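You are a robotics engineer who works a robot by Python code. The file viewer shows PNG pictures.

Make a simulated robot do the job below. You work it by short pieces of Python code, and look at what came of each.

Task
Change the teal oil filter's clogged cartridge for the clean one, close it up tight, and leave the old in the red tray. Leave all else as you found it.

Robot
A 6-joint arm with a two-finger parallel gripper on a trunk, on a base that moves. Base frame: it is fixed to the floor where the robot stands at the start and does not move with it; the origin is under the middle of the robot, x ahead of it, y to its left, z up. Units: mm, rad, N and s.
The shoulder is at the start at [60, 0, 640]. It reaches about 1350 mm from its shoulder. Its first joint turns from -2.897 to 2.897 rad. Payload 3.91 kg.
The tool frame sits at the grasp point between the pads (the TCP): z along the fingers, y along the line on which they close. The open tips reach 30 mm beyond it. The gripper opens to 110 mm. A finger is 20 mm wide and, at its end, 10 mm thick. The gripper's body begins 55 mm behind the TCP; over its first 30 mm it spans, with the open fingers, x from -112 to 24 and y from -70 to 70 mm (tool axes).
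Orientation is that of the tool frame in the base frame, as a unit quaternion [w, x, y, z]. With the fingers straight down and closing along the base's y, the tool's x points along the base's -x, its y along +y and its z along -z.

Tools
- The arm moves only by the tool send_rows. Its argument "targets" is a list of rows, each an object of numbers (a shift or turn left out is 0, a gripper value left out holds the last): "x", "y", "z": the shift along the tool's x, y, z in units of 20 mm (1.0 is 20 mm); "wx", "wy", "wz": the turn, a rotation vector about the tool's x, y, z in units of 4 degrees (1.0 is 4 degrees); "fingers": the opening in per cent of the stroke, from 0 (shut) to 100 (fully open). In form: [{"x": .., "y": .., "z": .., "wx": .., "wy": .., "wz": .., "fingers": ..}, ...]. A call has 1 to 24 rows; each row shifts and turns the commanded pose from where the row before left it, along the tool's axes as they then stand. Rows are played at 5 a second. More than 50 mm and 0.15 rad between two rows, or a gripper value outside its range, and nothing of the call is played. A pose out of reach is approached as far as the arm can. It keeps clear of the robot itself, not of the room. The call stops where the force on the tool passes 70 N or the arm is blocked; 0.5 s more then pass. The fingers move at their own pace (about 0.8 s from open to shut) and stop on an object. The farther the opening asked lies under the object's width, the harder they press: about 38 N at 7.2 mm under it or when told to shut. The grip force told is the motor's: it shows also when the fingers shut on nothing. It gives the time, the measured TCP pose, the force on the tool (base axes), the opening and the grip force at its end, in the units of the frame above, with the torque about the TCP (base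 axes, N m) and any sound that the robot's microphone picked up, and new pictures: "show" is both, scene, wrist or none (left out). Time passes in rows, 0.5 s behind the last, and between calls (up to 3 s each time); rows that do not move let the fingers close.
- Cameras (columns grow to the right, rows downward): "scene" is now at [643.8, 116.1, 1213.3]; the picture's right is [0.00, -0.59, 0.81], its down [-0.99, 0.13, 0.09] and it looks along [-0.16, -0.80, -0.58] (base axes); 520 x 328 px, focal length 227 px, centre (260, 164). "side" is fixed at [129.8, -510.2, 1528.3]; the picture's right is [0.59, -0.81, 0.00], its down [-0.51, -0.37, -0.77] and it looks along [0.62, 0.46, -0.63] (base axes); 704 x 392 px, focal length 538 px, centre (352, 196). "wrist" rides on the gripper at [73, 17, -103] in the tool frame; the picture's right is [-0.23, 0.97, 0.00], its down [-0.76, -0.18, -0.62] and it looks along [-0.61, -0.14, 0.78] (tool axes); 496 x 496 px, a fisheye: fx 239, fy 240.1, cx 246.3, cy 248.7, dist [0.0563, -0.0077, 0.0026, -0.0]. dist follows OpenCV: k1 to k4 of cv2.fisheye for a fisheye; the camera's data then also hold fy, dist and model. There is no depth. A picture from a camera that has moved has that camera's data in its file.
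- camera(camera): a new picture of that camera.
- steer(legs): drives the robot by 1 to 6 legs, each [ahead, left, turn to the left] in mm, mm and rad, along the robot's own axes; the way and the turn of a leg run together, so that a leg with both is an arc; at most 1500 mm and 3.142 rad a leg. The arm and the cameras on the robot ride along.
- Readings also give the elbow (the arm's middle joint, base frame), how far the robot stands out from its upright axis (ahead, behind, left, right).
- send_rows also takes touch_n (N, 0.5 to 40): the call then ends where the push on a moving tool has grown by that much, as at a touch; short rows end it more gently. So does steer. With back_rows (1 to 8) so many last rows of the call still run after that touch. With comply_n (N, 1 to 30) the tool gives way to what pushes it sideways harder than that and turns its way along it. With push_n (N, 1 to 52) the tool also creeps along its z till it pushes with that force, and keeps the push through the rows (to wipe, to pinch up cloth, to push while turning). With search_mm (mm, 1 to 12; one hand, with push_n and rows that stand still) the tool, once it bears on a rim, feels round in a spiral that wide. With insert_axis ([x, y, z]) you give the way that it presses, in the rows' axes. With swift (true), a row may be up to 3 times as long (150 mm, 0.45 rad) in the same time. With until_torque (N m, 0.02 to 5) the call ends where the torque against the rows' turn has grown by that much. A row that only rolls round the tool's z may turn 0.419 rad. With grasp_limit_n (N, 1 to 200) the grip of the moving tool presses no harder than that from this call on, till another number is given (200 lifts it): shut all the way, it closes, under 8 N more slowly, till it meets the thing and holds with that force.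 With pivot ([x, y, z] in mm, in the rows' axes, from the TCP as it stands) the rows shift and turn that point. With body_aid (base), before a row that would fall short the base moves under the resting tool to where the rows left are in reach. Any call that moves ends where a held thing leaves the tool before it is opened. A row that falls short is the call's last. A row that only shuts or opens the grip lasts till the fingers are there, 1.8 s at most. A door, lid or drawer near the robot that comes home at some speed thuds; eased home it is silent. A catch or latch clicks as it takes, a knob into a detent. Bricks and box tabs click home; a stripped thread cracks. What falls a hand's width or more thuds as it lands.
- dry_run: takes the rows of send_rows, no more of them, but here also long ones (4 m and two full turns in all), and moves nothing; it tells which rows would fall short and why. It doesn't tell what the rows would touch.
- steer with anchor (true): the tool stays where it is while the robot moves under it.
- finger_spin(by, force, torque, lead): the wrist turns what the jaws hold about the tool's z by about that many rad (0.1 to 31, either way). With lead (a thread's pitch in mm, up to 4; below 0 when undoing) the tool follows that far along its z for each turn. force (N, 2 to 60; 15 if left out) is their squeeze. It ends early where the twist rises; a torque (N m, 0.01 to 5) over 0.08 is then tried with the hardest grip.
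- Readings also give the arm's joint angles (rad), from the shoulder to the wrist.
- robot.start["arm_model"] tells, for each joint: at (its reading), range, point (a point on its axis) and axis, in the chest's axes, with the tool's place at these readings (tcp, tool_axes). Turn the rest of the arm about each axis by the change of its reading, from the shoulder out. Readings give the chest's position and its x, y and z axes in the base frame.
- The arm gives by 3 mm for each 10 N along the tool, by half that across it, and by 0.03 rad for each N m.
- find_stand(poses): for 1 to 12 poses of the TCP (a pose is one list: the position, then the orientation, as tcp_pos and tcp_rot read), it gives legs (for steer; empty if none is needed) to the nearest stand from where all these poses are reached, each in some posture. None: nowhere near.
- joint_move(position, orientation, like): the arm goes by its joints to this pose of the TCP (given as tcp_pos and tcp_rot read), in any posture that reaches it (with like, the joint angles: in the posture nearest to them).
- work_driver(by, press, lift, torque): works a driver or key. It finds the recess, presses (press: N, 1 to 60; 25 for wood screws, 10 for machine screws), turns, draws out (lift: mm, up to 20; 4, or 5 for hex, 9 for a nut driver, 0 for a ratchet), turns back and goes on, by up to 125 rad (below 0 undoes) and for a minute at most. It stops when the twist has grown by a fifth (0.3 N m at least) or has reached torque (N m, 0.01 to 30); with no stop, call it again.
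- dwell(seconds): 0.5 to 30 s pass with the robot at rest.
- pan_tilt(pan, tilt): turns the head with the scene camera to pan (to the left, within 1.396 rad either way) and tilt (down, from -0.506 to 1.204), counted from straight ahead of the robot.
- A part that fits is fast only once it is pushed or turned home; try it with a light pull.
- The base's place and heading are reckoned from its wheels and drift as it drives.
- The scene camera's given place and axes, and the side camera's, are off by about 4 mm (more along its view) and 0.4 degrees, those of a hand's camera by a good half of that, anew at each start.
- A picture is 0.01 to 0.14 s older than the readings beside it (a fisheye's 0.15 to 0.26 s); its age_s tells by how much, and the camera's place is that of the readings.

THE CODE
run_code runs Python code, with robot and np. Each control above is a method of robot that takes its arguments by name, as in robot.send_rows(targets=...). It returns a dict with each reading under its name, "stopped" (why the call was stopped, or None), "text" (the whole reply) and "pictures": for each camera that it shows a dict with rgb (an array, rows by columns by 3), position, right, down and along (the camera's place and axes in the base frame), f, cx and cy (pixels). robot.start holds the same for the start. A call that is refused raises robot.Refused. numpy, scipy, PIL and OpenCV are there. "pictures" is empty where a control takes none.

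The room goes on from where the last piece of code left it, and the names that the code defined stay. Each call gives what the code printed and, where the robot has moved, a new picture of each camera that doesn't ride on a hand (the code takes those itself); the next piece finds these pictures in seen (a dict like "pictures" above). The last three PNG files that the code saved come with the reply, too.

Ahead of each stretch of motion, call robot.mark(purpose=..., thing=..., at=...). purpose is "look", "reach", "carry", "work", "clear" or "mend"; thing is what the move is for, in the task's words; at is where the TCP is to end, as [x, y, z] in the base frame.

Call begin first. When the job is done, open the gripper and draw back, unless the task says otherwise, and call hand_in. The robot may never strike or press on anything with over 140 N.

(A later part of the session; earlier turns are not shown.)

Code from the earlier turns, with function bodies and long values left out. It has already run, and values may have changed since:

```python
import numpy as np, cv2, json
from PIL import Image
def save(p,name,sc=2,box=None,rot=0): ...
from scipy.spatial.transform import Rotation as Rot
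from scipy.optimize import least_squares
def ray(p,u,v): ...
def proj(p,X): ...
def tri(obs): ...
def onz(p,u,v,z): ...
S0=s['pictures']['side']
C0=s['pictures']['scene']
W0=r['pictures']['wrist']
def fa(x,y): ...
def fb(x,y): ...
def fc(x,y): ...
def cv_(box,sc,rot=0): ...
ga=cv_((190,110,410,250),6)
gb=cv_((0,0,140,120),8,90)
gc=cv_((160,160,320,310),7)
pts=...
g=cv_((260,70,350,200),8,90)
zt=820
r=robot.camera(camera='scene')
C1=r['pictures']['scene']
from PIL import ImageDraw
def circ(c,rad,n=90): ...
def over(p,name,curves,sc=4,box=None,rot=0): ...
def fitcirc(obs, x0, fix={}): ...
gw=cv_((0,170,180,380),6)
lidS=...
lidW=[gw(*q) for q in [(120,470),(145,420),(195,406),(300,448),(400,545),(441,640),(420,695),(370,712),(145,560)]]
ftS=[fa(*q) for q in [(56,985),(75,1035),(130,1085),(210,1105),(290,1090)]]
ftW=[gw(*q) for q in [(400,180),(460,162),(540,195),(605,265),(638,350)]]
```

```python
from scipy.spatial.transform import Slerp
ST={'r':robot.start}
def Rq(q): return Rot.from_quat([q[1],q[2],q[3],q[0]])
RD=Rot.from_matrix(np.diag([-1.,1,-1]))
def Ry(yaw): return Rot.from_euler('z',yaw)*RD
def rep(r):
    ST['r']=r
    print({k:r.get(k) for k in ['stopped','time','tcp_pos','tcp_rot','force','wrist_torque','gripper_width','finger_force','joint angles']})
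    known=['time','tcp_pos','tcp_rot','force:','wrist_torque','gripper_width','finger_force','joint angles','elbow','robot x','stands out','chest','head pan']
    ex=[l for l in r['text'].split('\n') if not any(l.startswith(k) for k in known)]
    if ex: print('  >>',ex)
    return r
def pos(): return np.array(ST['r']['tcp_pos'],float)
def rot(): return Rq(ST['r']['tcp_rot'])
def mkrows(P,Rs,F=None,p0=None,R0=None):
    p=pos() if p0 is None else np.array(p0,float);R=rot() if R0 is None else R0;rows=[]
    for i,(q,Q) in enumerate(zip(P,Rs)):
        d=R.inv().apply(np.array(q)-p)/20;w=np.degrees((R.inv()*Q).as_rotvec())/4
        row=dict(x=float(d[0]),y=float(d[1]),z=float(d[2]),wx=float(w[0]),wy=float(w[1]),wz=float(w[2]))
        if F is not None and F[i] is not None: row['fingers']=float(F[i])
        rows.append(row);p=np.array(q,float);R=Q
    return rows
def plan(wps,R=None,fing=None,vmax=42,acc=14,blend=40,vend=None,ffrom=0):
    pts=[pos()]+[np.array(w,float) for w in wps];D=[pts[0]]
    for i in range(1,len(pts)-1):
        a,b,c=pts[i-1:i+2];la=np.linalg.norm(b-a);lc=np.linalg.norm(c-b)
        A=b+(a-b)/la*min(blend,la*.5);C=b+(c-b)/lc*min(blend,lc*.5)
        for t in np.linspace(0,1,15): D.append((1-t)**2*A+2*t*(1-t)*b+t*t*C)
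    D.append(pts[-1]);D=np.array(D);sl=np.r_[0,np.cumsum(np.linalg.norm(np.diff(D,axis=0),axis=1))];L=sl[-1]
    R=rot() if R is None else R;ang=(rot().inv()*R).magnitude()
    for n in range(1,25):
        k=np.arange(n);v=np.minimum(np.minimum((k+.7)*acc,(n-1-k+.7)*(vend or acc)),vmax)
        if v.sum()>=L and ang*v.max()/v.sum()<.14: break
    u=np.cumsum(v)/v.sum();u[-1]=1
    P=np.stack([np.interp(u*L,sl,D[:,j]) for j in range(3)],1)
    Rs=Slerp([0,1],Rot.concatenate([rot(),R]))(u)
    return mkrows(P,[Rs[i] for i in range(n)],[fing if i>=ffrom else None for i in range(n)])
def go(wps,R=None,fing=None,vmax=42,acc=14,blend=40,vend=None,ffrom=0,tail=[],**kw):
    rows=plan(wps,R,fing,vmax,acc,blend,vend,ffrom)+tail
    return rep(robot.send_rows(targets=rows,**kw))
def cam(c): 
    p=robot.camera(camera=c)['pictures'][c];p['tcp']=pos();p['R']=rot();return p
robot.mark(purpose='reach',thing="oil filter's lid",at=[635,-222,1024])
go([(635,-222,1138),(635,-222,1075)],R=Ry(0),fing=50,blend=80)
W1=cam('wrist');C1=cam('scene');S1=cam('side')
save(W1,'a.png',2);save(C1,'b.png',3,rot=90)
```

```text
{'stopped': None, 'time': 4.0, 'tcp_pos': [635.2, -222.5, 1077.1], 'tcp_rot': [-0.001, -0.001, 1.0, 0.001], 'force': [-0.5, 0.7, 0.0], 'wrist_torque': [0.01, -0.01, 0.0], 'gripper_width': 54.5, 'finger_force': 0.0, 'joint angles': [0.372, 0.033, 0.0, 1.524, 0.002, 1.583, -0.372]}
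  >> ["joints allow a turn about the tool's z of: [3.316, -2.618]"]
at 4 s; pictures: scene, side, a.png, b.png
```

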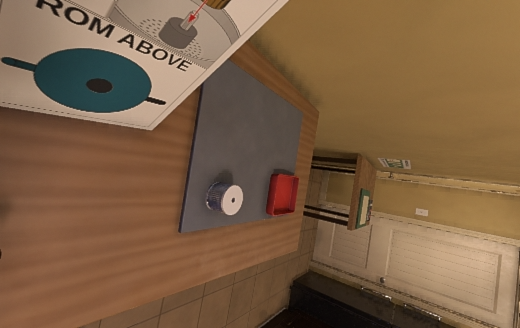

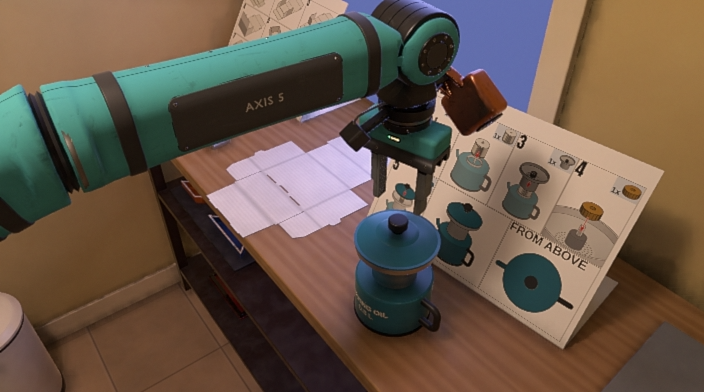

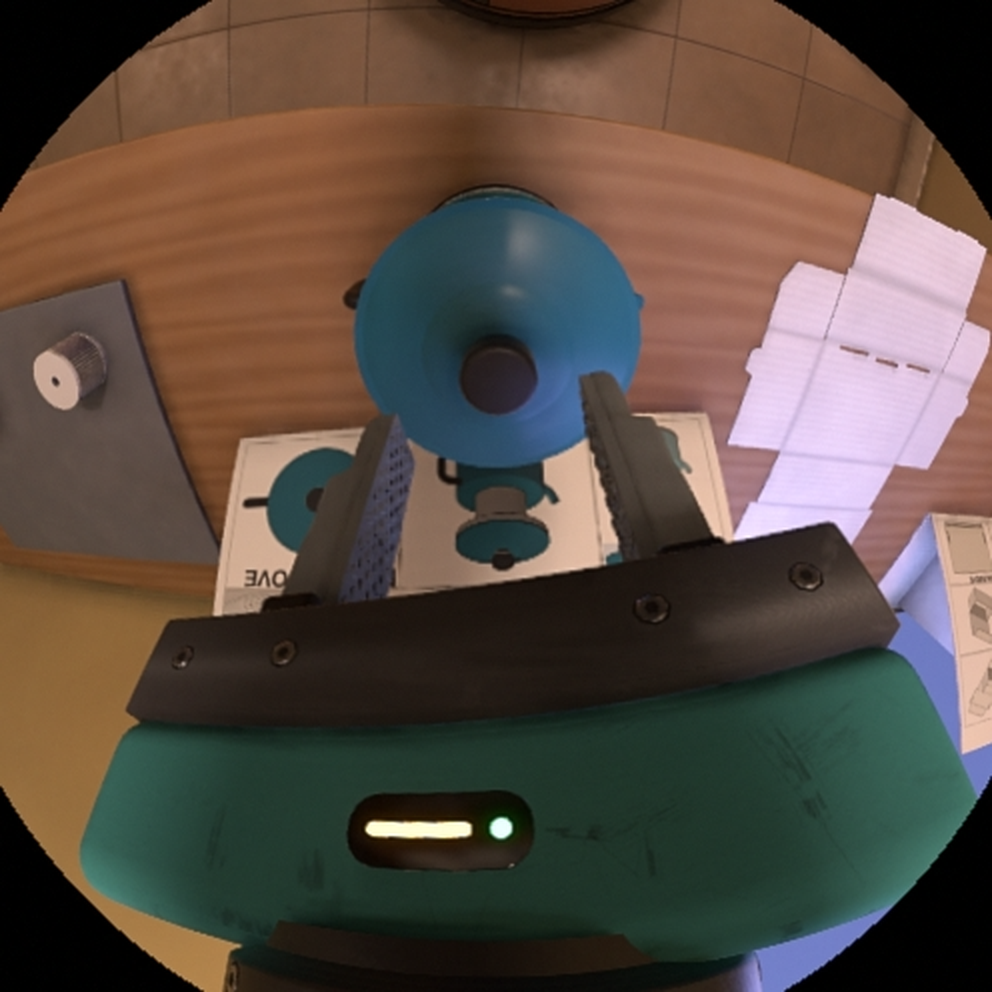

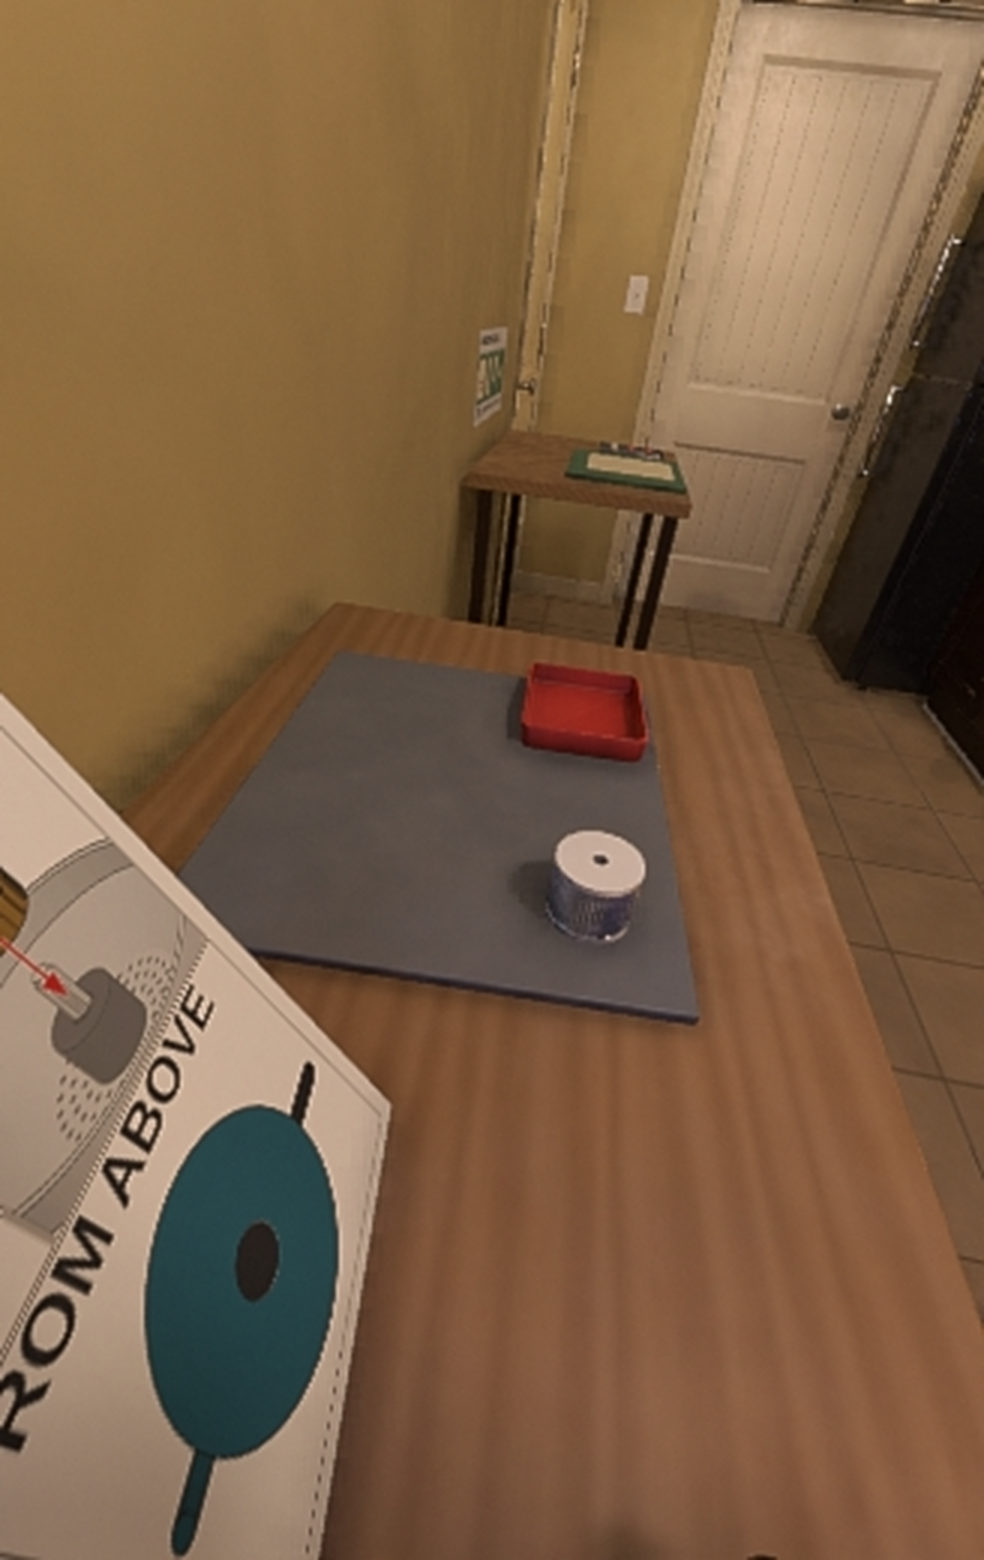

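```python
robot.mark(purpose='look',thing="oil filter",at=[635,-222,1077])
r=rep(robot.pan_tilt(pan=0.0,tilt=0.45))
C2=cam('scene');W2=cam('wrist')
print({a:b for a,b in C2.items() if a!='rgb'}, rot().inv().apply(C2['position']-pos()))
save(C2,'b.png',2.5)
save(W2,'a.png',6,(165,80,335,250))
```

```text
{'stopped': None, 'time': 5.6, 'tcp_pos': [635.3, -222.5, 1077.1], 'tcp_rot': [-0.001, -0.001, 1.0, 0.001], 'force': [0.8, -0.5, 0.3], 'wrist_torque': [-0.02, 0.01, 0.0], 'gripper_width': 54.5, 'finger_force': 0.1, 'joint angles': [0.372, 0.033, 0.0, 1.524, 0.002, 1.583, -0.372]}
{'position': array([ 702.3, -223.2, 1113.7]), 'right': array([-2.0e-04, -1.0e+00, -1.2e-03]), 'down': array([-9.000e-01, -3.000e-04,  4.359e-01]), 'along': array([-0.4359,  0.0012, -0.9   ]), 'f': 226.9, 'cx': 260.0, 'cy': 164.0, 'age_s': 0.111, 'tcp': array([ 635.3, -222.5, 1077.1]), 'R': Rotation.from_matrix(array([[-0.999996  , -0.00199799, -0.00200199],
                            [-0.00200199,  0.999996  ,  0.00199799],
                            [ 0.00199799,  0.00200199, -0.999996  ]]))} [-66.92520402  -0.76058982 -36.73538579]
at 6 s; pictures: scene, side, b.png, a.png
```

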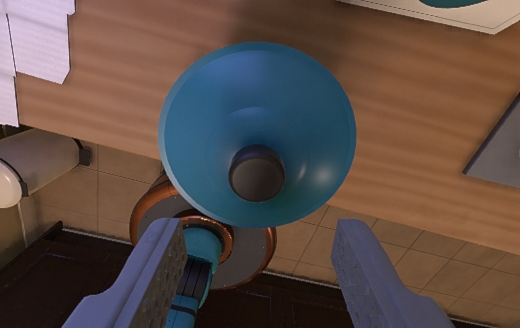

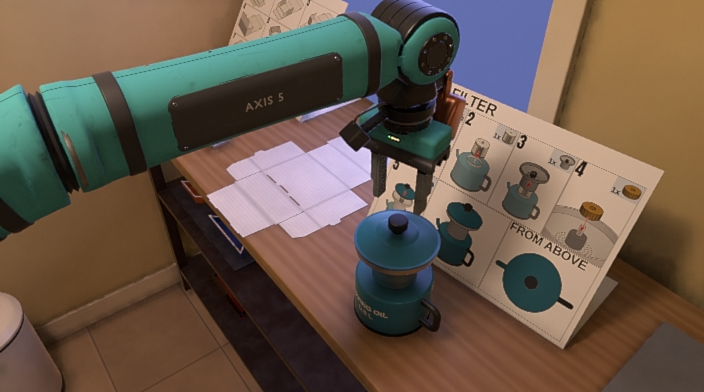

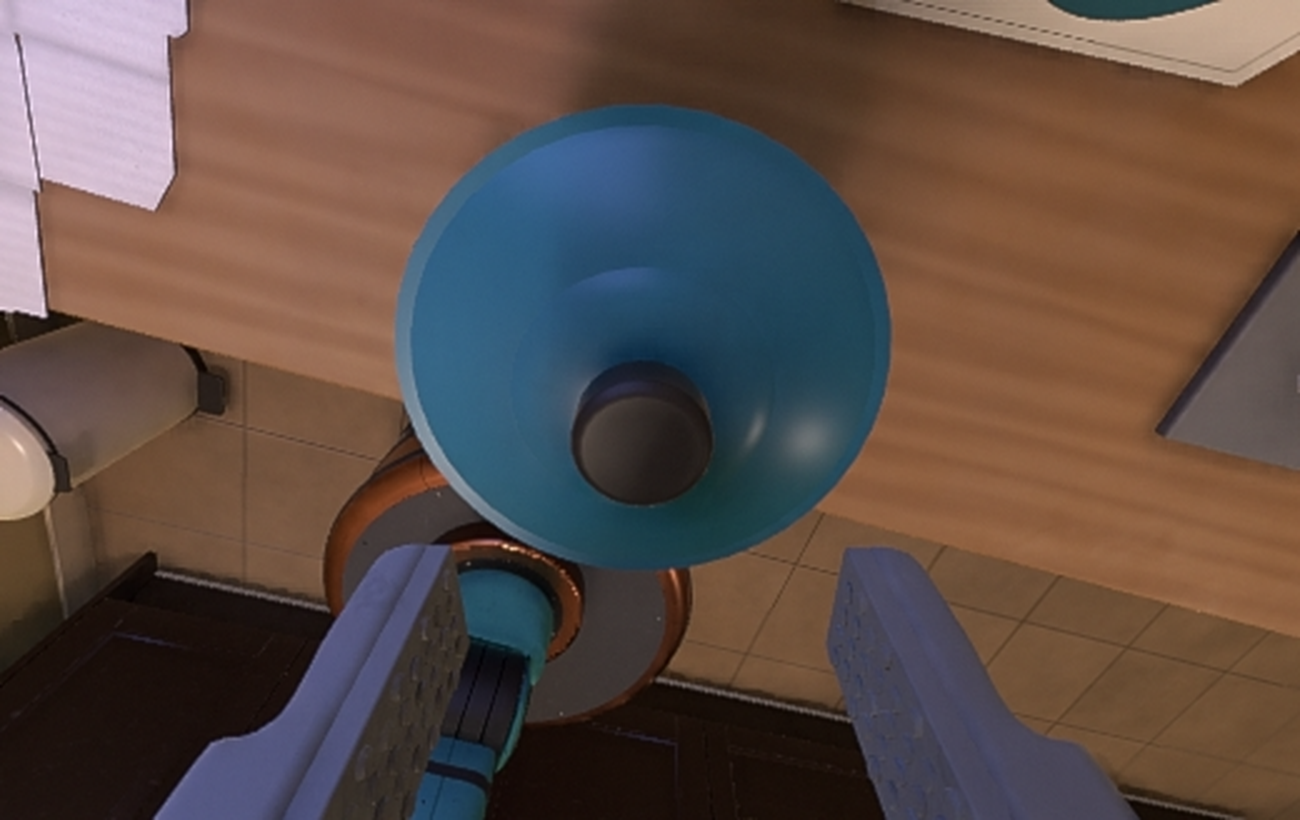

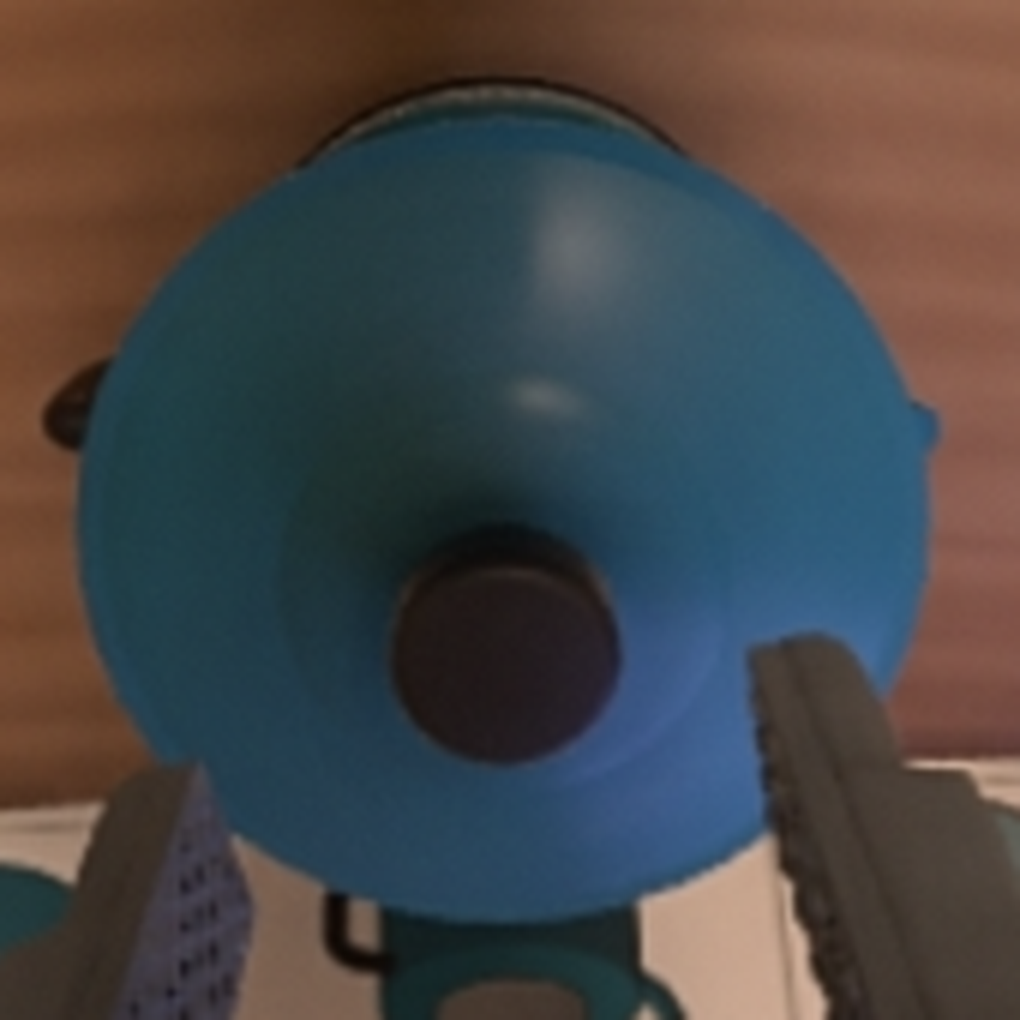

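```python
def T(p,v): return p['tcp']+p['R'].apply(v)
w=54.5/2
tips=[T(C2,(sx*10,sy*w,30)) for sx in(-1,1) for sy in (-1,1)]
over(C2,'a.png',[np.array(tips)],6,(130,190,390,328))
over(W2,'b.png',[np.array(tips)],8,(165,170,335,290))
save(W2,'c.png',6,(0,120,170,300))
```

```text
at 6 s; pictures: a.png, b.png, c.png
```

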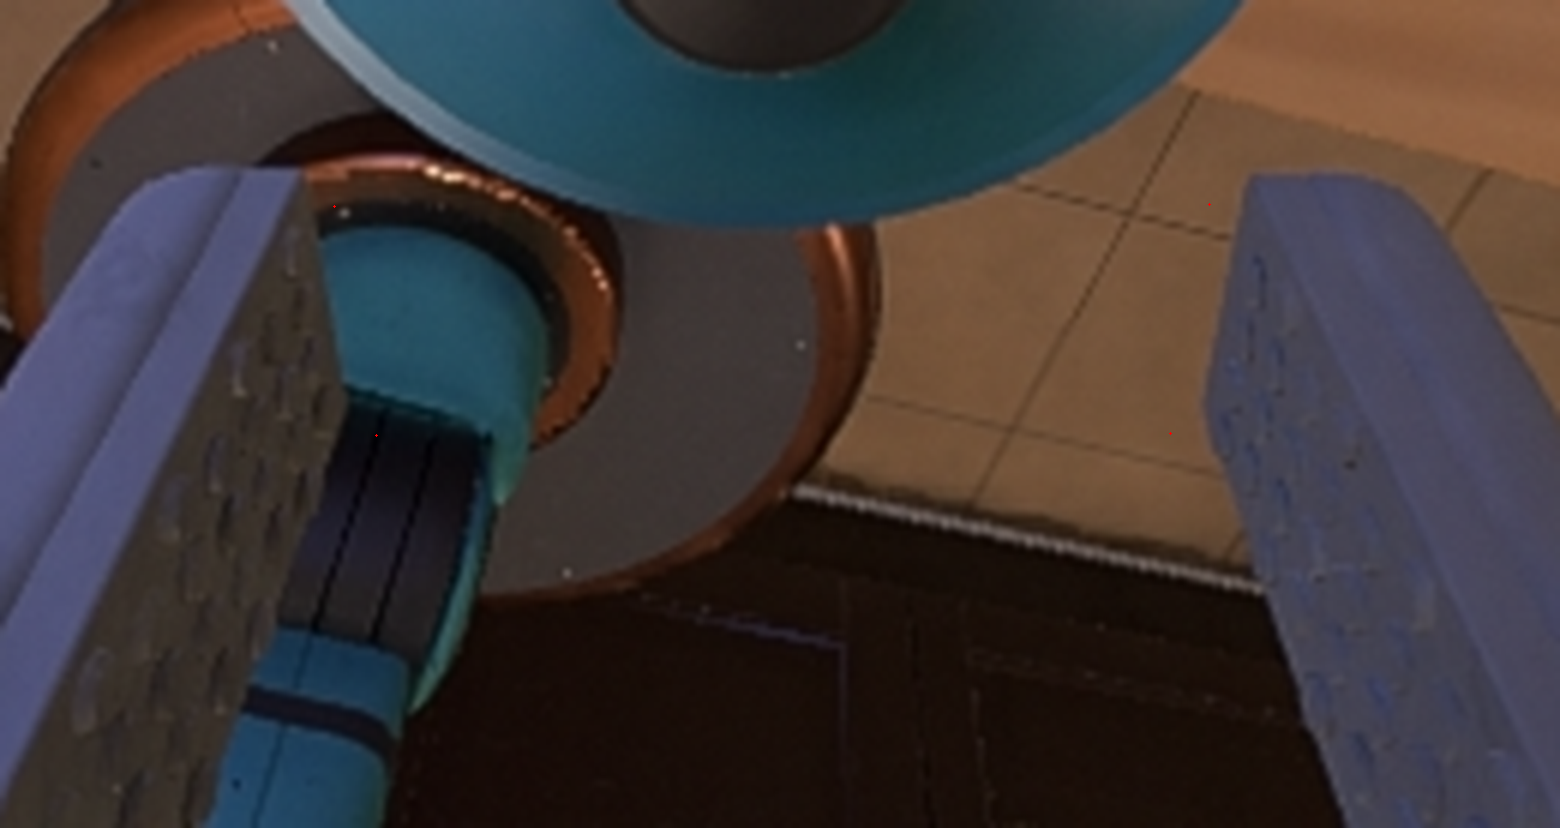

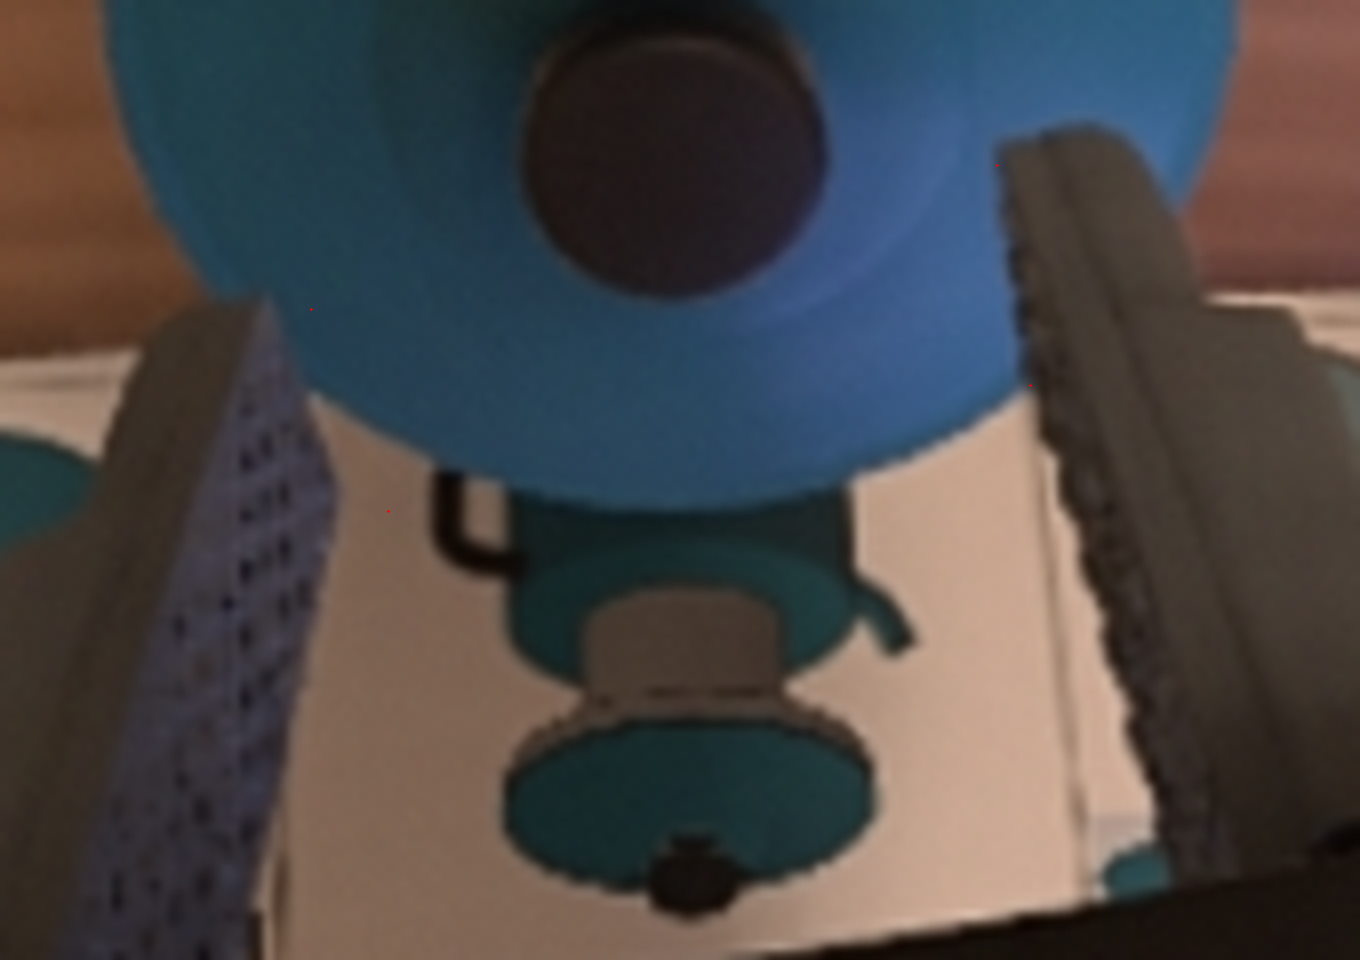

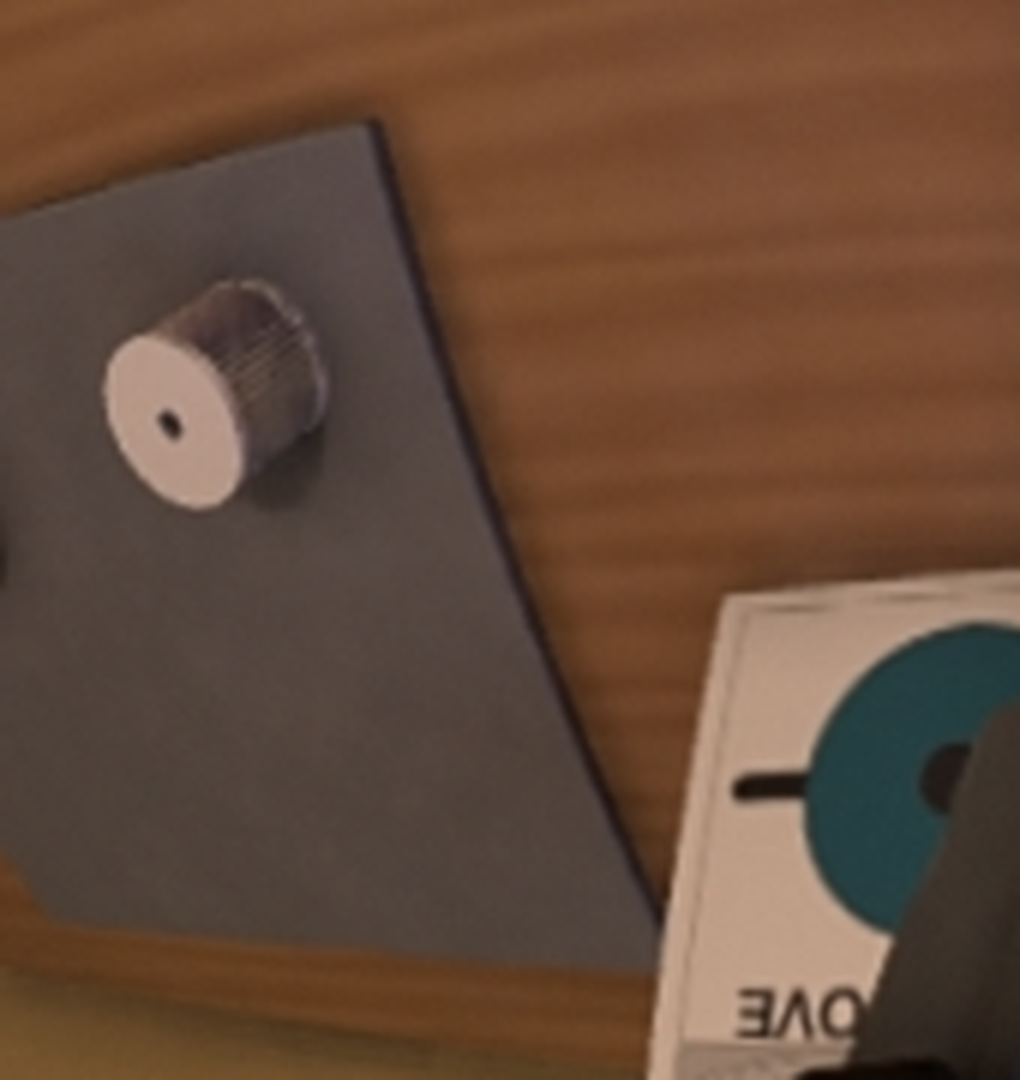

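```python
R00=Rq(robot.start['tcp_rot']);P00=np.array(robot.start['tcp_pos'])
for p in (W0,C0): p['tcp']=P00;p['R']=R00
for p in (W0,W1,W2): p['k']='w'
for p in (C0,C1,C2): p['k']='c'
for p in (S0,S1): p['k']='s'
w2=cv_((0,0,496,496),2);c25=cv_((0,0,520,328),2.5);c3=cv_((0,0,520,328),3,90);wc=cv_((0,120,170,300),6)
OBS={
'A':pts[0]+[(W2,*w2(797,262)),(C2,*c25(155,210))],
'B':pts[1]+[(W2,*w2(782,277)),(C2,*c25(177,173))],
'slot':pts[2]+[(C2,*c25(16,35))],
'D':pts[3]+[(W2,*w2(728,444))],
'E':pts[4]+[(W2,*w2(877,194)),(C2,*c25(47,317))],
'F':pts[5]+[(W2,*w2(985,248))],
'G':pts[6],
'cardBR':[(S0,*fa(892,1157)),(W2,*wc(724,595)),(C2,*c25(1238,85)),(C1,*c3(390,1106))],
'cardBL':[(C0,*gb(212,140)),(W2,*w2(705,411))],
'cardTR':[(S0,*fa(1296,445)),(C0,*fb(118,36)),(W0,*gw(163,1170))],
'mat':[(W2,*wc(366,120)),(C2,*c25(1165,436)),(C1,*c3(697,1016)),(C0,*g(688,580))],
'hole':[(W2,*wc(169,424)),(C1,*c3(600,859.5)),(C0,*g(571,386))],
'doorTR':[(C0,*c3(920,44))],
'sw':[(C0,*c3(587,308)),(C1,*c3(637,294))],
'tabfb':[(C0,*g(243,97)),(C1,*c3(336,603))],
'tabff':[(C0,*g(1008,215)),(C1,*c3(751,667))],
}
del OBS['doorTR']
def sheet(obs,name):
    tiles=[]
    for n,o in obs.items():
        for p,u,v in o:
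            im=Image.fromarray(p['rgb'].astype(np.uint8)).transform((160,160),Image.AFFINE,(1/10,0,u+.5-8,0,1/10,v+.5-8),Image.BICUBIC)
            d=ImageDraw.Draw(im);d.ellipse([78,78,82,82],fill='red');d.text((2,2),n+p['k'],fill='lime');tiles.append(im)
    nc=8;S=Image.new('RGB',(162*nc,162*((len(tiles)-1)//nc+1)))
    for i,t in enumerate(tiles):S.paste(t,(162*(i%nc),162*(i//nc)))
    S.save(name)
sheet(OBS,'a.png')
ca=cv_((130,190,390,328),6);wb=cv_((165,170,335,290),8)
FO=[(C2,*ca(301,170),-1,1,54.5),(C2,*ca(347,400),1,1,54.5),(C2,*ca(1250,174),-1,-1,54.5),(C2,*ca(1203,405),1,-1,54.5),
(W2,*wb(266,294),1,-1,54.5),(W2,*wb(340,490),-1,-1,54.5),(W2,*wb(997,145),1,1,54.5),(W0,*gw(953,275),1,-1,110.3),(W0,*gw(1020,405),-1,-1,110.3),(W0,*w2(669,362),1,1,110.3)]
def corr(p,cal):
    x=cal[p['k']];M=np.stack([p['right'],p['down'],p['along']],1);M2=M@Rot.from_rotvec(x[3:6]).as_matrix()
    q=dict(p);q['position']=p['position']+M@x[:3];q['right'],q['down'],q['along']=M2.T
    q['f']=p['f']*(1+x[6])
    if 'fy' in p:q['fy']=p['fy']*(1+x[6])
    return q
def BA(OBS,FO,fs=0.0001):
    names=list(OBS);X0=np.array([tri(OBS[n])[0] for n in names])
    def un(q): return {'w':q[:7],'c':q[7:14],'s':q[14:21]},q[21:23],q[23:].reshape(-1,3)
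    def f(q):
        cal,fg,X=un(q);e=[]
        for n,x in zip(names,X):
            for p,u,v in OBS[n]: e+=list((proj(corr(p,cal),x)-[u,v])/.5)
        for p,u,v,sx,sy,w in FO: e+=list((proj(corr(p,cal),T(p,(sx*10,sy*(w/2+fg[0]),30+fg[1])))-[u,v])/.7)
        for k,m in (('w',.6),('c',1),('s',1)): e+=list(cal[k]/(np.array([4,4,6,.007,.007,.007,fs])*m))
        e+=[fg[0]/3,fg[1]/.7];return np.array(e)
    o=least_squares(f,np.r_[np.zeros(23),X0.ravel()],x_scale='jac',loss='soft_l1',f_scale=2);cal,fg,X=un(o.x)
    print('cost',o.cost,len(o.fun),fg.round(2))
    for k in cal: print(k,cal[k][:3].round(2),np.degrees(cal[k][3:6]).round(2),cal[k][6].round(4))
    for n,x in zip(names,X): print(n,x.round(1),[ (p['k'],(proj(corr(p,cal),x)-[u,v]).round(1).tolist()) for p,u,v in OBS[n]])
    print([(proj(corr(p,cal),T(p,(sx*10,sy*(w/2+fg[0]),30+fg[1])))-[u,v]).round(1).tolist() for p,u,v,sx,sy,w in FO])
    return cal
cal=BA(OBS,FO)
cal2=BA(OBS,FO,0.02)
```

```text
cost 54.42107171905736 139 [1.13 0.1 ]
w [ 1.01 -1.04  2.78] [-0.52  0.12 -0.2 ] 0.0
c [-0.97  2.3   3.65] [-0.56  0.38 -0.36] -0.0
s [ 1.4  -0.28  2.87] [0.09 0.07 0.15] 0.0
A [662.1  16.2 822.4] [('s', [-0.3, -0.1]), ('c', [0.2, -0.5]), ('w', [-0.1, -0.2]), ('w', [0.4, -0.4]), ('c', [0.2, -0.1])]
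B [677.9   1.  821.7] [('s', [0.1, 0.1]), ('c', [-0.4, 0.3]), ('w', [-0.1, -0.0]), ('w', [-0.7, 2.3]), ('c', [-0.2, 0.5])]
slot [732.6  48.1 823.2] [('s', [0.1, 0.1]), ('c', [-0.2, 0.2]), ('w', [-0.2, 0.2]), ('c', [-0.0, -0.1])]
D [825.4 -43.2 823.3] [('s', [-0.1, -0.4]), ('w', [0.1, 0.0]), ('w', [-0.3, -0.2])]
E [608.2  93.1 822.6] [('s', [-0.2, -0.4]), ('w', [0.0, 0.0]), ('w', [-0.4, -0.3]), ('c', [-0.0, -0.1])]
F [653.7 243.6 821.3] [('s', [0.2, 0.2]), ('w', [-0.0, -0.2]), ('w', [0.3, 0.2])]
G [910.7 236.5 822.3] [('s', [-0.1, 0.2]), ('w', [0.0, 0.2])]
cardBR [ 718.3 -481.7  823.5] [('s', [0.3, -0.1]), ('w', [0.7, 0.1]), ('c', [-0.1, 0.2]), ('c', [0.3, 0.1])]
cardBL [786.4 -67.  823.2] [('c', [-0.0, 0.1]), ('w', [-0.0, 0.1])]
cardTR [ 864.1 -505.7 1084.5] [('s', [-0.1, 0.3]), ('c', [0.6, -0.0]), ('w', [0.4, -0.0])]
mat [ 542.3 -521.2  824.3] [('w', [-0.3, 0.2]), ('c', [-0.2, 0.0]), ('c', [0.0, 0.1]), ('c', [-0.2, -0.1])]
hole [ 588.5 -603.3  872.2] [('w', [0.2, -0.3]), ('c', [0.2, -0.0]), ('c', [0.3, -0.2])]
sw [ -257.2 -3436.4  1221.6] [('c', [0.1, -0.0]), ('c', [-0.1, 0.0])]
tabfb [  777.8 -1156.8   811.6] [('c', [-0.1, -0.2]), ('c', [0.1, 0.1])]
tabff [ 282.2 -995.5  820. ] [('c', [0.4, 0.2]), ('c', [-0.3, -0.1])]
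[[0.1, -0.6], [-0.0, 1.0], [0.0, -0.9], [-0.1, 0.3], [1.3, 0.9], [1.9, 1.9], [0.9, 0.6], [-2.2, -2.8], [-1.3, -0.2], [-0.7, -5.1]]
cost 51.75625019399541 139 [1.48 0.14]
w [ 1.11 -0.94 -0.31] [-0.58  0.08 -0.2 ] 0.0075
c [-1.02  2.06  2.41] [-0.49  0.41 -0.34] 0.0036
s [ 1.5  -0.05  0.08] [0.11 0.08 0.09] 0.0054
A [662.8  16.  822.4] [('s', [-0.4, -0.1]), ('c', [0.3, -0.6]), ('w', [-0.0, -0.2]), ('w', [0.4, -0.3]), ('c', [0.2, -0.1])]
B [6.787e+02 8.000e-01 8.217e+02] [('s', [0.1, 0.1]), ('c', [-0.3, 0.3]), ('w', [-0.1, -0.1]), ('w', [-0.7, 2.3]), ('c', [-0.2, 0.5])]
slot [733.4  48.  823.2] [('s', [0.0, 0.1]), ('c', [-0.1, 0.2]), ('w', [-0.1, 0.1]), ('c', [-0.0, -0.1])]
D [826.1 -43.4 823.3] [('s', [-0.0, -0.4]), ('w', [0.1, -0.0]), ('w', [-0.2, -0.2])]
E [609.1  92.6 822.5] [('s', [-0.3, -0.4]), ('w', [-0.0, 0.1]), ('w', [-0.3, -0.3]), ('c', [0.0, -0.2])]
F [655.2 243.4 820. ] [('s', [0.3, 0.4]), ('w', [0.0, -0.1]), ('w', [0.5, 0.1])]
G [911.4 236.  822.1] [('s', [-0.1, 0.1]), ('w', [0.0, 0.1])]
cardBR [ 718.9 -481.5  824.2] [('s', [0.4, -0.2]), ('w', [0.7, 0.2]), ('c', [-0.2, 0.2]), ('c', [0.3, 0.1])]
cardBL [787.2 -67.3 823.1] [('c', [-0.1, 0.1]), ('w', [-0.0, 0.1])]
cardTR [ 865.  -505.3 1084.2] [('s', [-0.1, 0.4]), ('c', [0.3, -0.2]), ('w', [0.0, 0.2])]
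mat [ 543.  -521.3  824.3] [('w', [-0.3, 0.2]), ('c', [-0.1, -0.1]), ('c', [-0.1, 0.1]), ('c', [-0.3, -0.0])]
hole [ 589.3 -603.5  872.2] [('w', [0.2, -0.2]), ('c', [0.1, -0.0]), ('c', [0.3, -0.1])]
sw [ -253.1 -3434.7  1217.4] [('c', [0.1, -0.0]), ('c', [-0.1, 0.0])]
tabfb [  778.8 -1158.9   810.8] [('c', [-0.1, -0.2]), ('c', [0.1, 0.1])]
tabff [ 284.  -996.   819.6] [('c', [0.4, 0.2]), ('c', [-0.3, -0.1])]
[[0.0, -0.3], [-0.2, 0.9], [0.1, -0.7], [0.1, 0.1], [1.3, 1.0], [1.9, 1.7], [0.8, 0.8], [-1.6, -2.8], [-0.9, -0.5], [-1.3, -4.8]]
at 6 s; pictures: a.png
```

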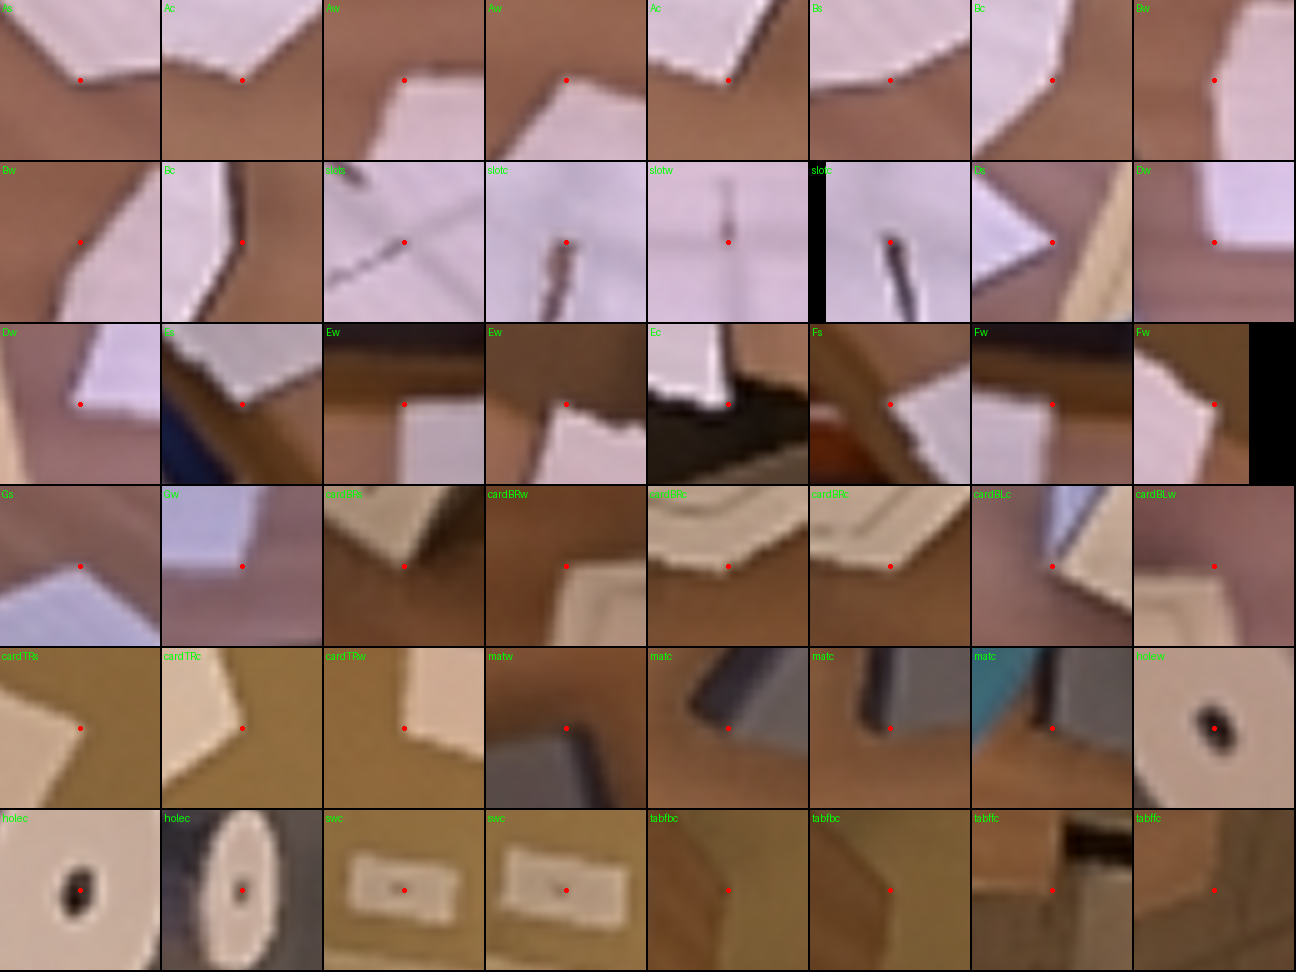

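```python
OBS['B'][3]=(W2,OBS['B'][3][1]-1.2,OBS['B'][3][2]+2.7)
cal=BA(OBS,FO[:7])
K=lambda p:corr(p,cal)
wa=cv_((165,80,335,250),6)
lidW2=[wa(*q) for q in [(77,510),(130,325),(290,177),(500,117),(700,165),(860,315),(929,520),(895,680),(700,876),(500,923),(320,885),(130,720)]]
lidC2=[c25(*q) for q in [(396,330),(440,200),(530,128),(645,104),(760,132),(850,208),(891,335),(850,470),(760,545),(645,570),(520,540),(430,457)]]
print(fitcirc([(K(W2),lidW2),(K(C2),lidC2)],[635,-222,975,63]))
kW=[wa(*q) for q in [(392,655),(425,735),(505,765),(585,730),(621,655),(585,590),(505,563),(425,590)]]
kC=[c25(*q) for q in [(572,440),(592,487),(642,506),(695,485),(713,440),(690,402),(642,388),(592,403)]]
print(fitcirc([(K(W2),kW),(K(C2),kC)],[635,-222,1008,14]))
print(fitcirc([(K(C2),[c25(642,361)]),(K(W2),[wa(505,522)])],[636,-222,998,14.5],{1:-222,3:14.5}))
for n,a,b in [('nl',(530,257),(524,716)),('fl',(577,183),(531,663)),('fr',(756,201),(641,672)),('nr',(735,284),(648,740))]:
    print(n,tri([(K(C0),*g(*a)),(K(C1),*c3(*b))]))
print(onz(K(C1),*c3(522,745),824),onz(K(C1),*c3(641,761),824))
```

```text
cost 16.873900589257907 133 [1.3  0.17]
w [ 1.73 -0.18  3.1 ] [-0.45  0.13 -0.26] 0.0
c [-0.95  2.23  3.21] [-0.47  0.37 -0.34] 0.0
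s [ 1.88 -0.67  3.66] [0.1  0.04 0.08] 0.0
A [662.7  16.6 822.4] [('s', [-0.3, -0.1]), ('c', [0.1, -0.5]), ('w', [-0.2, -0.2]), ('w', [0.2, -0.2]), ('c', [0.2, -0.0])]
B [679.1   1.  821.4] [('s', [0.4, 0.1]), ('c', [-0.2, 0.0]), ('w', [-0.2, 0.2]), ('w', [0.1, 0.0]), ('c', [-0.0, 0.2])]
slot [733.4  48.5 823.2] [('s', [0.2, 0.1]), ('c', [-0.2, 0.2]), ('w', [-0.3, 0.3]), ('c', [-0.0, -0.0])]
D [826.1 -42.5 823.2] [('s', [-0.2, -0.3]), ('w', [0.1, -0.0]), ('w', [-0.4, -0.1])]
E [608.8  93.5 822.5] [('s', [-0.3, -0.4]), ('w', [0.0, -0.0]), ('w', [-0.5, -0.1]), ('c', [-0.0, -0.0])]
F [654.  244.1 821.3] [('s', [0.1, 0.2]), ('w', [-0.1, -0.2]), ('w', [0.3, 0.3])]
G [911.3 237.4 822.1] [('s', [-0.1, 0.2]), ('w', [0.0, 0.3])]
cardBR [ 718.9 -481.2  824.3] [('s', [0.3, -0.2]), ('w', [0.5, 0.2]), ('c', [-0.2, 0.1]), ('c', [0.4, 0.1])]
cardBL [787.1 -66.5 823.4] [('c', [-0.1, 0.2]), ('w', [-0.0, 0.3])]
cardTR [ 865.2 -505.  1084.8] [('s', [-0.1, 0.3]), ('c', [0.5, -0.1]), ('w', [0.2, -0.0])]
mat [ 543.2 -520.8  824.8] [('w', [-0.3, 0.3]), ('c', [-0.2, -0.1]), ('c', [0.0, 0.1]), ('c', [-0.1, 0.0])]
hole [ 589.5 -602.7  872.7] [('w', [0.3, -0.3]), ('c', [0.2, -0.0]), ('c', [0.3, -0.1])]
sw [ -251.5 -3430.5  1220.4] [('c', [0.1, -0.0]), ('c', [-0.1, 0.0])]
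tabfb [  779.2 -1152.7   813.2] [('c', [-0.1, -0.1]), ('c', [0.1, 0.1])]
tabff [ 284.5 -994.1  820.4] [('c', [0.4, 0.2]), ('c', [-0.3, -0.1])]
[[0.1, -0.4], [-0.1, 1.0], [0.0, -0.8], [-0.0, 0.3], [-0.2, -0.3], [0.6, 0.8], [0.0, -0.7]]
(array([ 639.8, -221.3,  975. ,   64.1]), array([-0.1,  0.2, -0.2,  0.6,  0.1, -1.1, -0.2, -0.1, -0.2,  0.1,  0.1,
        0.1, -0.1,  0.5,  0.4,  0.1, -0. , -0.1, -0.5,  0. ,  0.2, -0.3,
        0.3,  0.3]))
(array([ 639.6, -221.2, 1009.7,   14.4]), array([ 0.2,  0.1,  0. , -0.6,  0.3, -0.1, -0.4,  0.1,  0.4,  0.1, -0.1,
       -0.2,  0.2,  0. , -0.4,  0.3]))
(array([ 639.5, -222. ,  996.1,   14.5]), array([0., 0.]))
nl (array([ 597. , -825. ,  842.5]), [array([0.4, 0.4]), array([-0.6, -0.6])])
fl (array([ 567.2, -942.1,  841.2]), [array([-0., -0.]), array([0.1, 0.1])])
fr (array([ 466.9, -891.8,  857. ]), [array([0.6, 0.3]), array([-0.8, -0.5])])
nr (array([ 493.7, -779.3,  849.7]), [array([0.1, 0. ]), array([-0.1, -0.1])])
[ 597.6 -808.3  824. ] [ 491.9 -784.9  824. ]
at 6 s; pictures: none, as the robot has not moved
```

```python
AX=np.array([639.7,-221.3])
_cam=cam
def cam(c):
    p=robot.camera(camera=c)['pictures'][c];p['tcp']=pos();p['R']=rot();p['k']={'wrist':'w','scene':'c','side':'s'}[c];return p
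robot.mark(purpose='reach',thing="oil filter's lid",at=[*AX,1025])
go([(*AX,1050),(*AX,1025)],R=Ry(0),vmax=20,acc=9,blend=15)
rep(robot.send_rows(targets=[{'fingers':0}],grasp_limit_n=25))
W3=cam('wrist');C3=cam('scene')
save(W3,'a.png',2);save(C3,'b.png',2)
```

```text
{'stopped': None, 'time': 7.1, 'tcp_pos': [638.0, -221.2, 1024.7], 'tcp_rot': [-0.001, -0.001, 1.0, 0.001], 'force': [-0.3, 0.1, -0.1], 'wrist_torque': [-0.03, -0.02, 0.0], 'gripper_width': 54.5, 'finger_force': 0.1, 'joint angles': [0.367, 0.035, 0.0, 1.618, 0.002, 1.489, -0.367]}
  >> ["joints allow a turn about the tool's z of: [3.316, -2.618]"]
{'stopped': None, 'time': 8.7, 'tcp_pos': [638.4, -222.8, 1025.6], 'tcp_rot': [0.001, -0.001, 1.0, -0.001], 'force': [0.0, 0.3, 1.0], 'wrist_torque': [0.03, 0.0, -0.05], 'gripper_width': 28.8, 'finger_force': 22.1, 'joint angles': [0.367, 0.033, 0.0, 1.618, 0.0, 1.484, -0.365]}
  >> ['mean force: [0.04, -0.07, 0.18]', "joints allow a turn about the tool's z of: [3.316, -2.618]"]
at 9 s; pictures: scene, side, a.png, b.png
```

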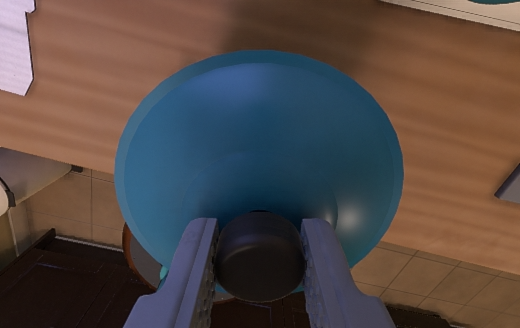

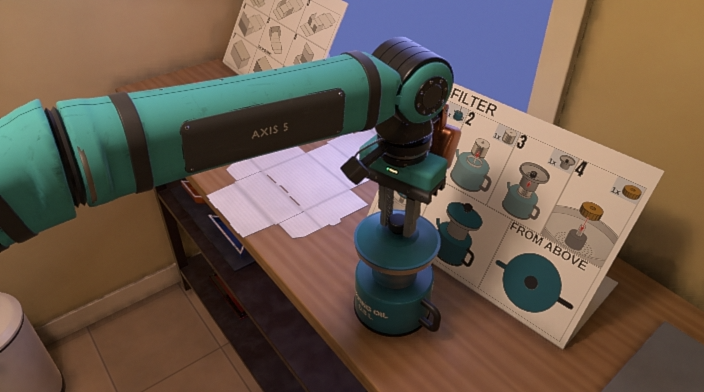

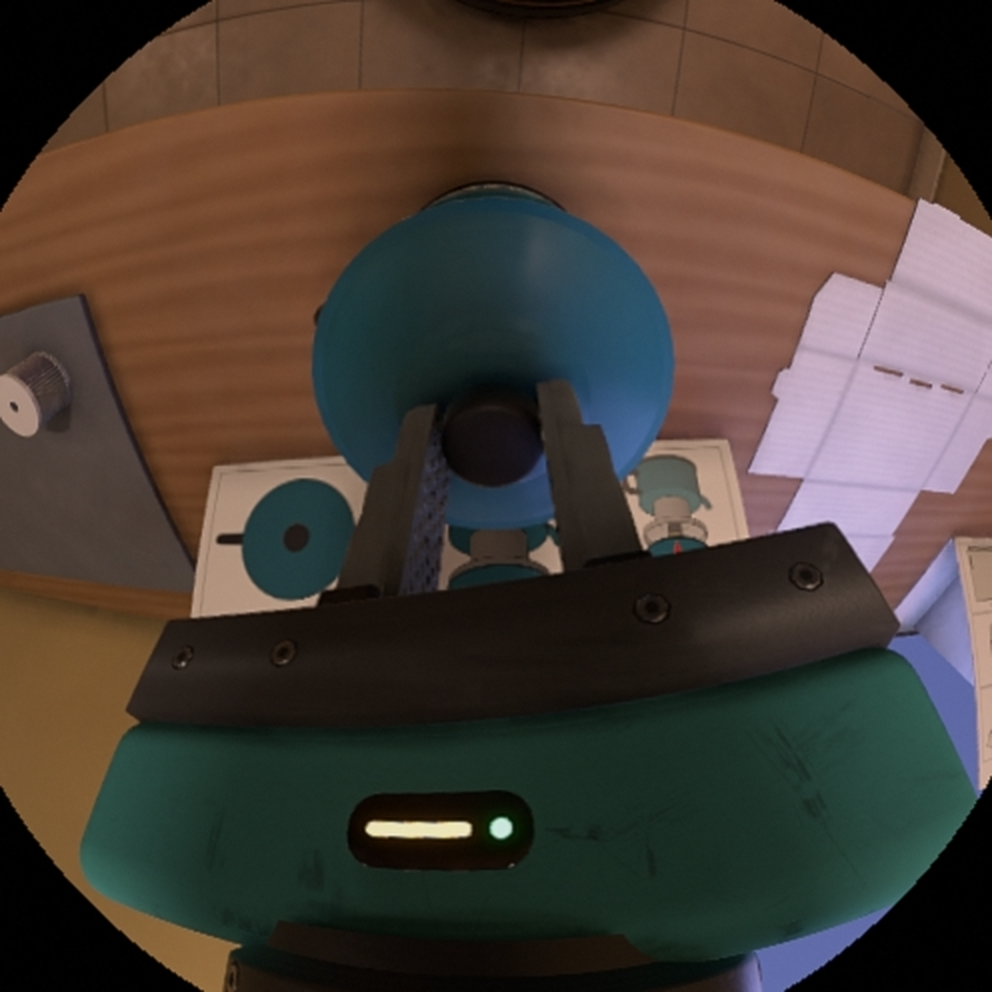

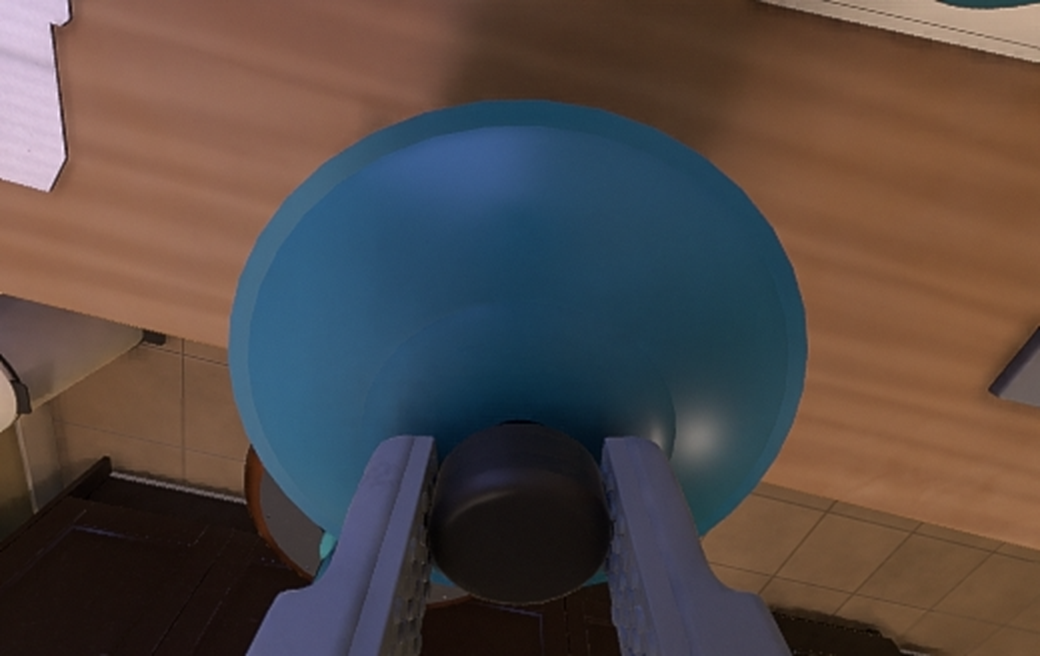

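```python
LID_ON=np.array([638.2,-222.0,1025.1])
LIDP=np.array([700.,-700.])
robot.mark(purpose='carry',thing="oil filter's lid",at=[*LIDP,880])
go([(638.4,-222.8,1085),(650,-480,1060),(*LIDP,1000),(*LIDP,898)],R=Ry(0),blend=50,vmax=44,acc=12)
W4=cam('wrist');C4=cam('scene');S4=cam('side')
save(W4,'a.png',2);save(S4,'b.png',7,(340,195,460,345))
```

```text
{'stopped': None, 'time': 12.9, 'tcp_pos': [696.3, -701.2, 894.5], 'tcp_rot': [0.0, 0.005, 1.0, 0.002], 'force': [-0.1, -0.4, -1.7], 'wrist_torque': [0.02, 0.02, 0.01], 'gripper_width': 28.8, 'finger_force': 22.4, 'joint angles': [0.834, 0.641, 0.0, 0.981, 0.003, 1.517, -0.826]}
  >> ["joints allow a turn about the tool's z of: [3.84, -2.094]"]
at 13 s; pictures: scene, side, a.png, b.png
```

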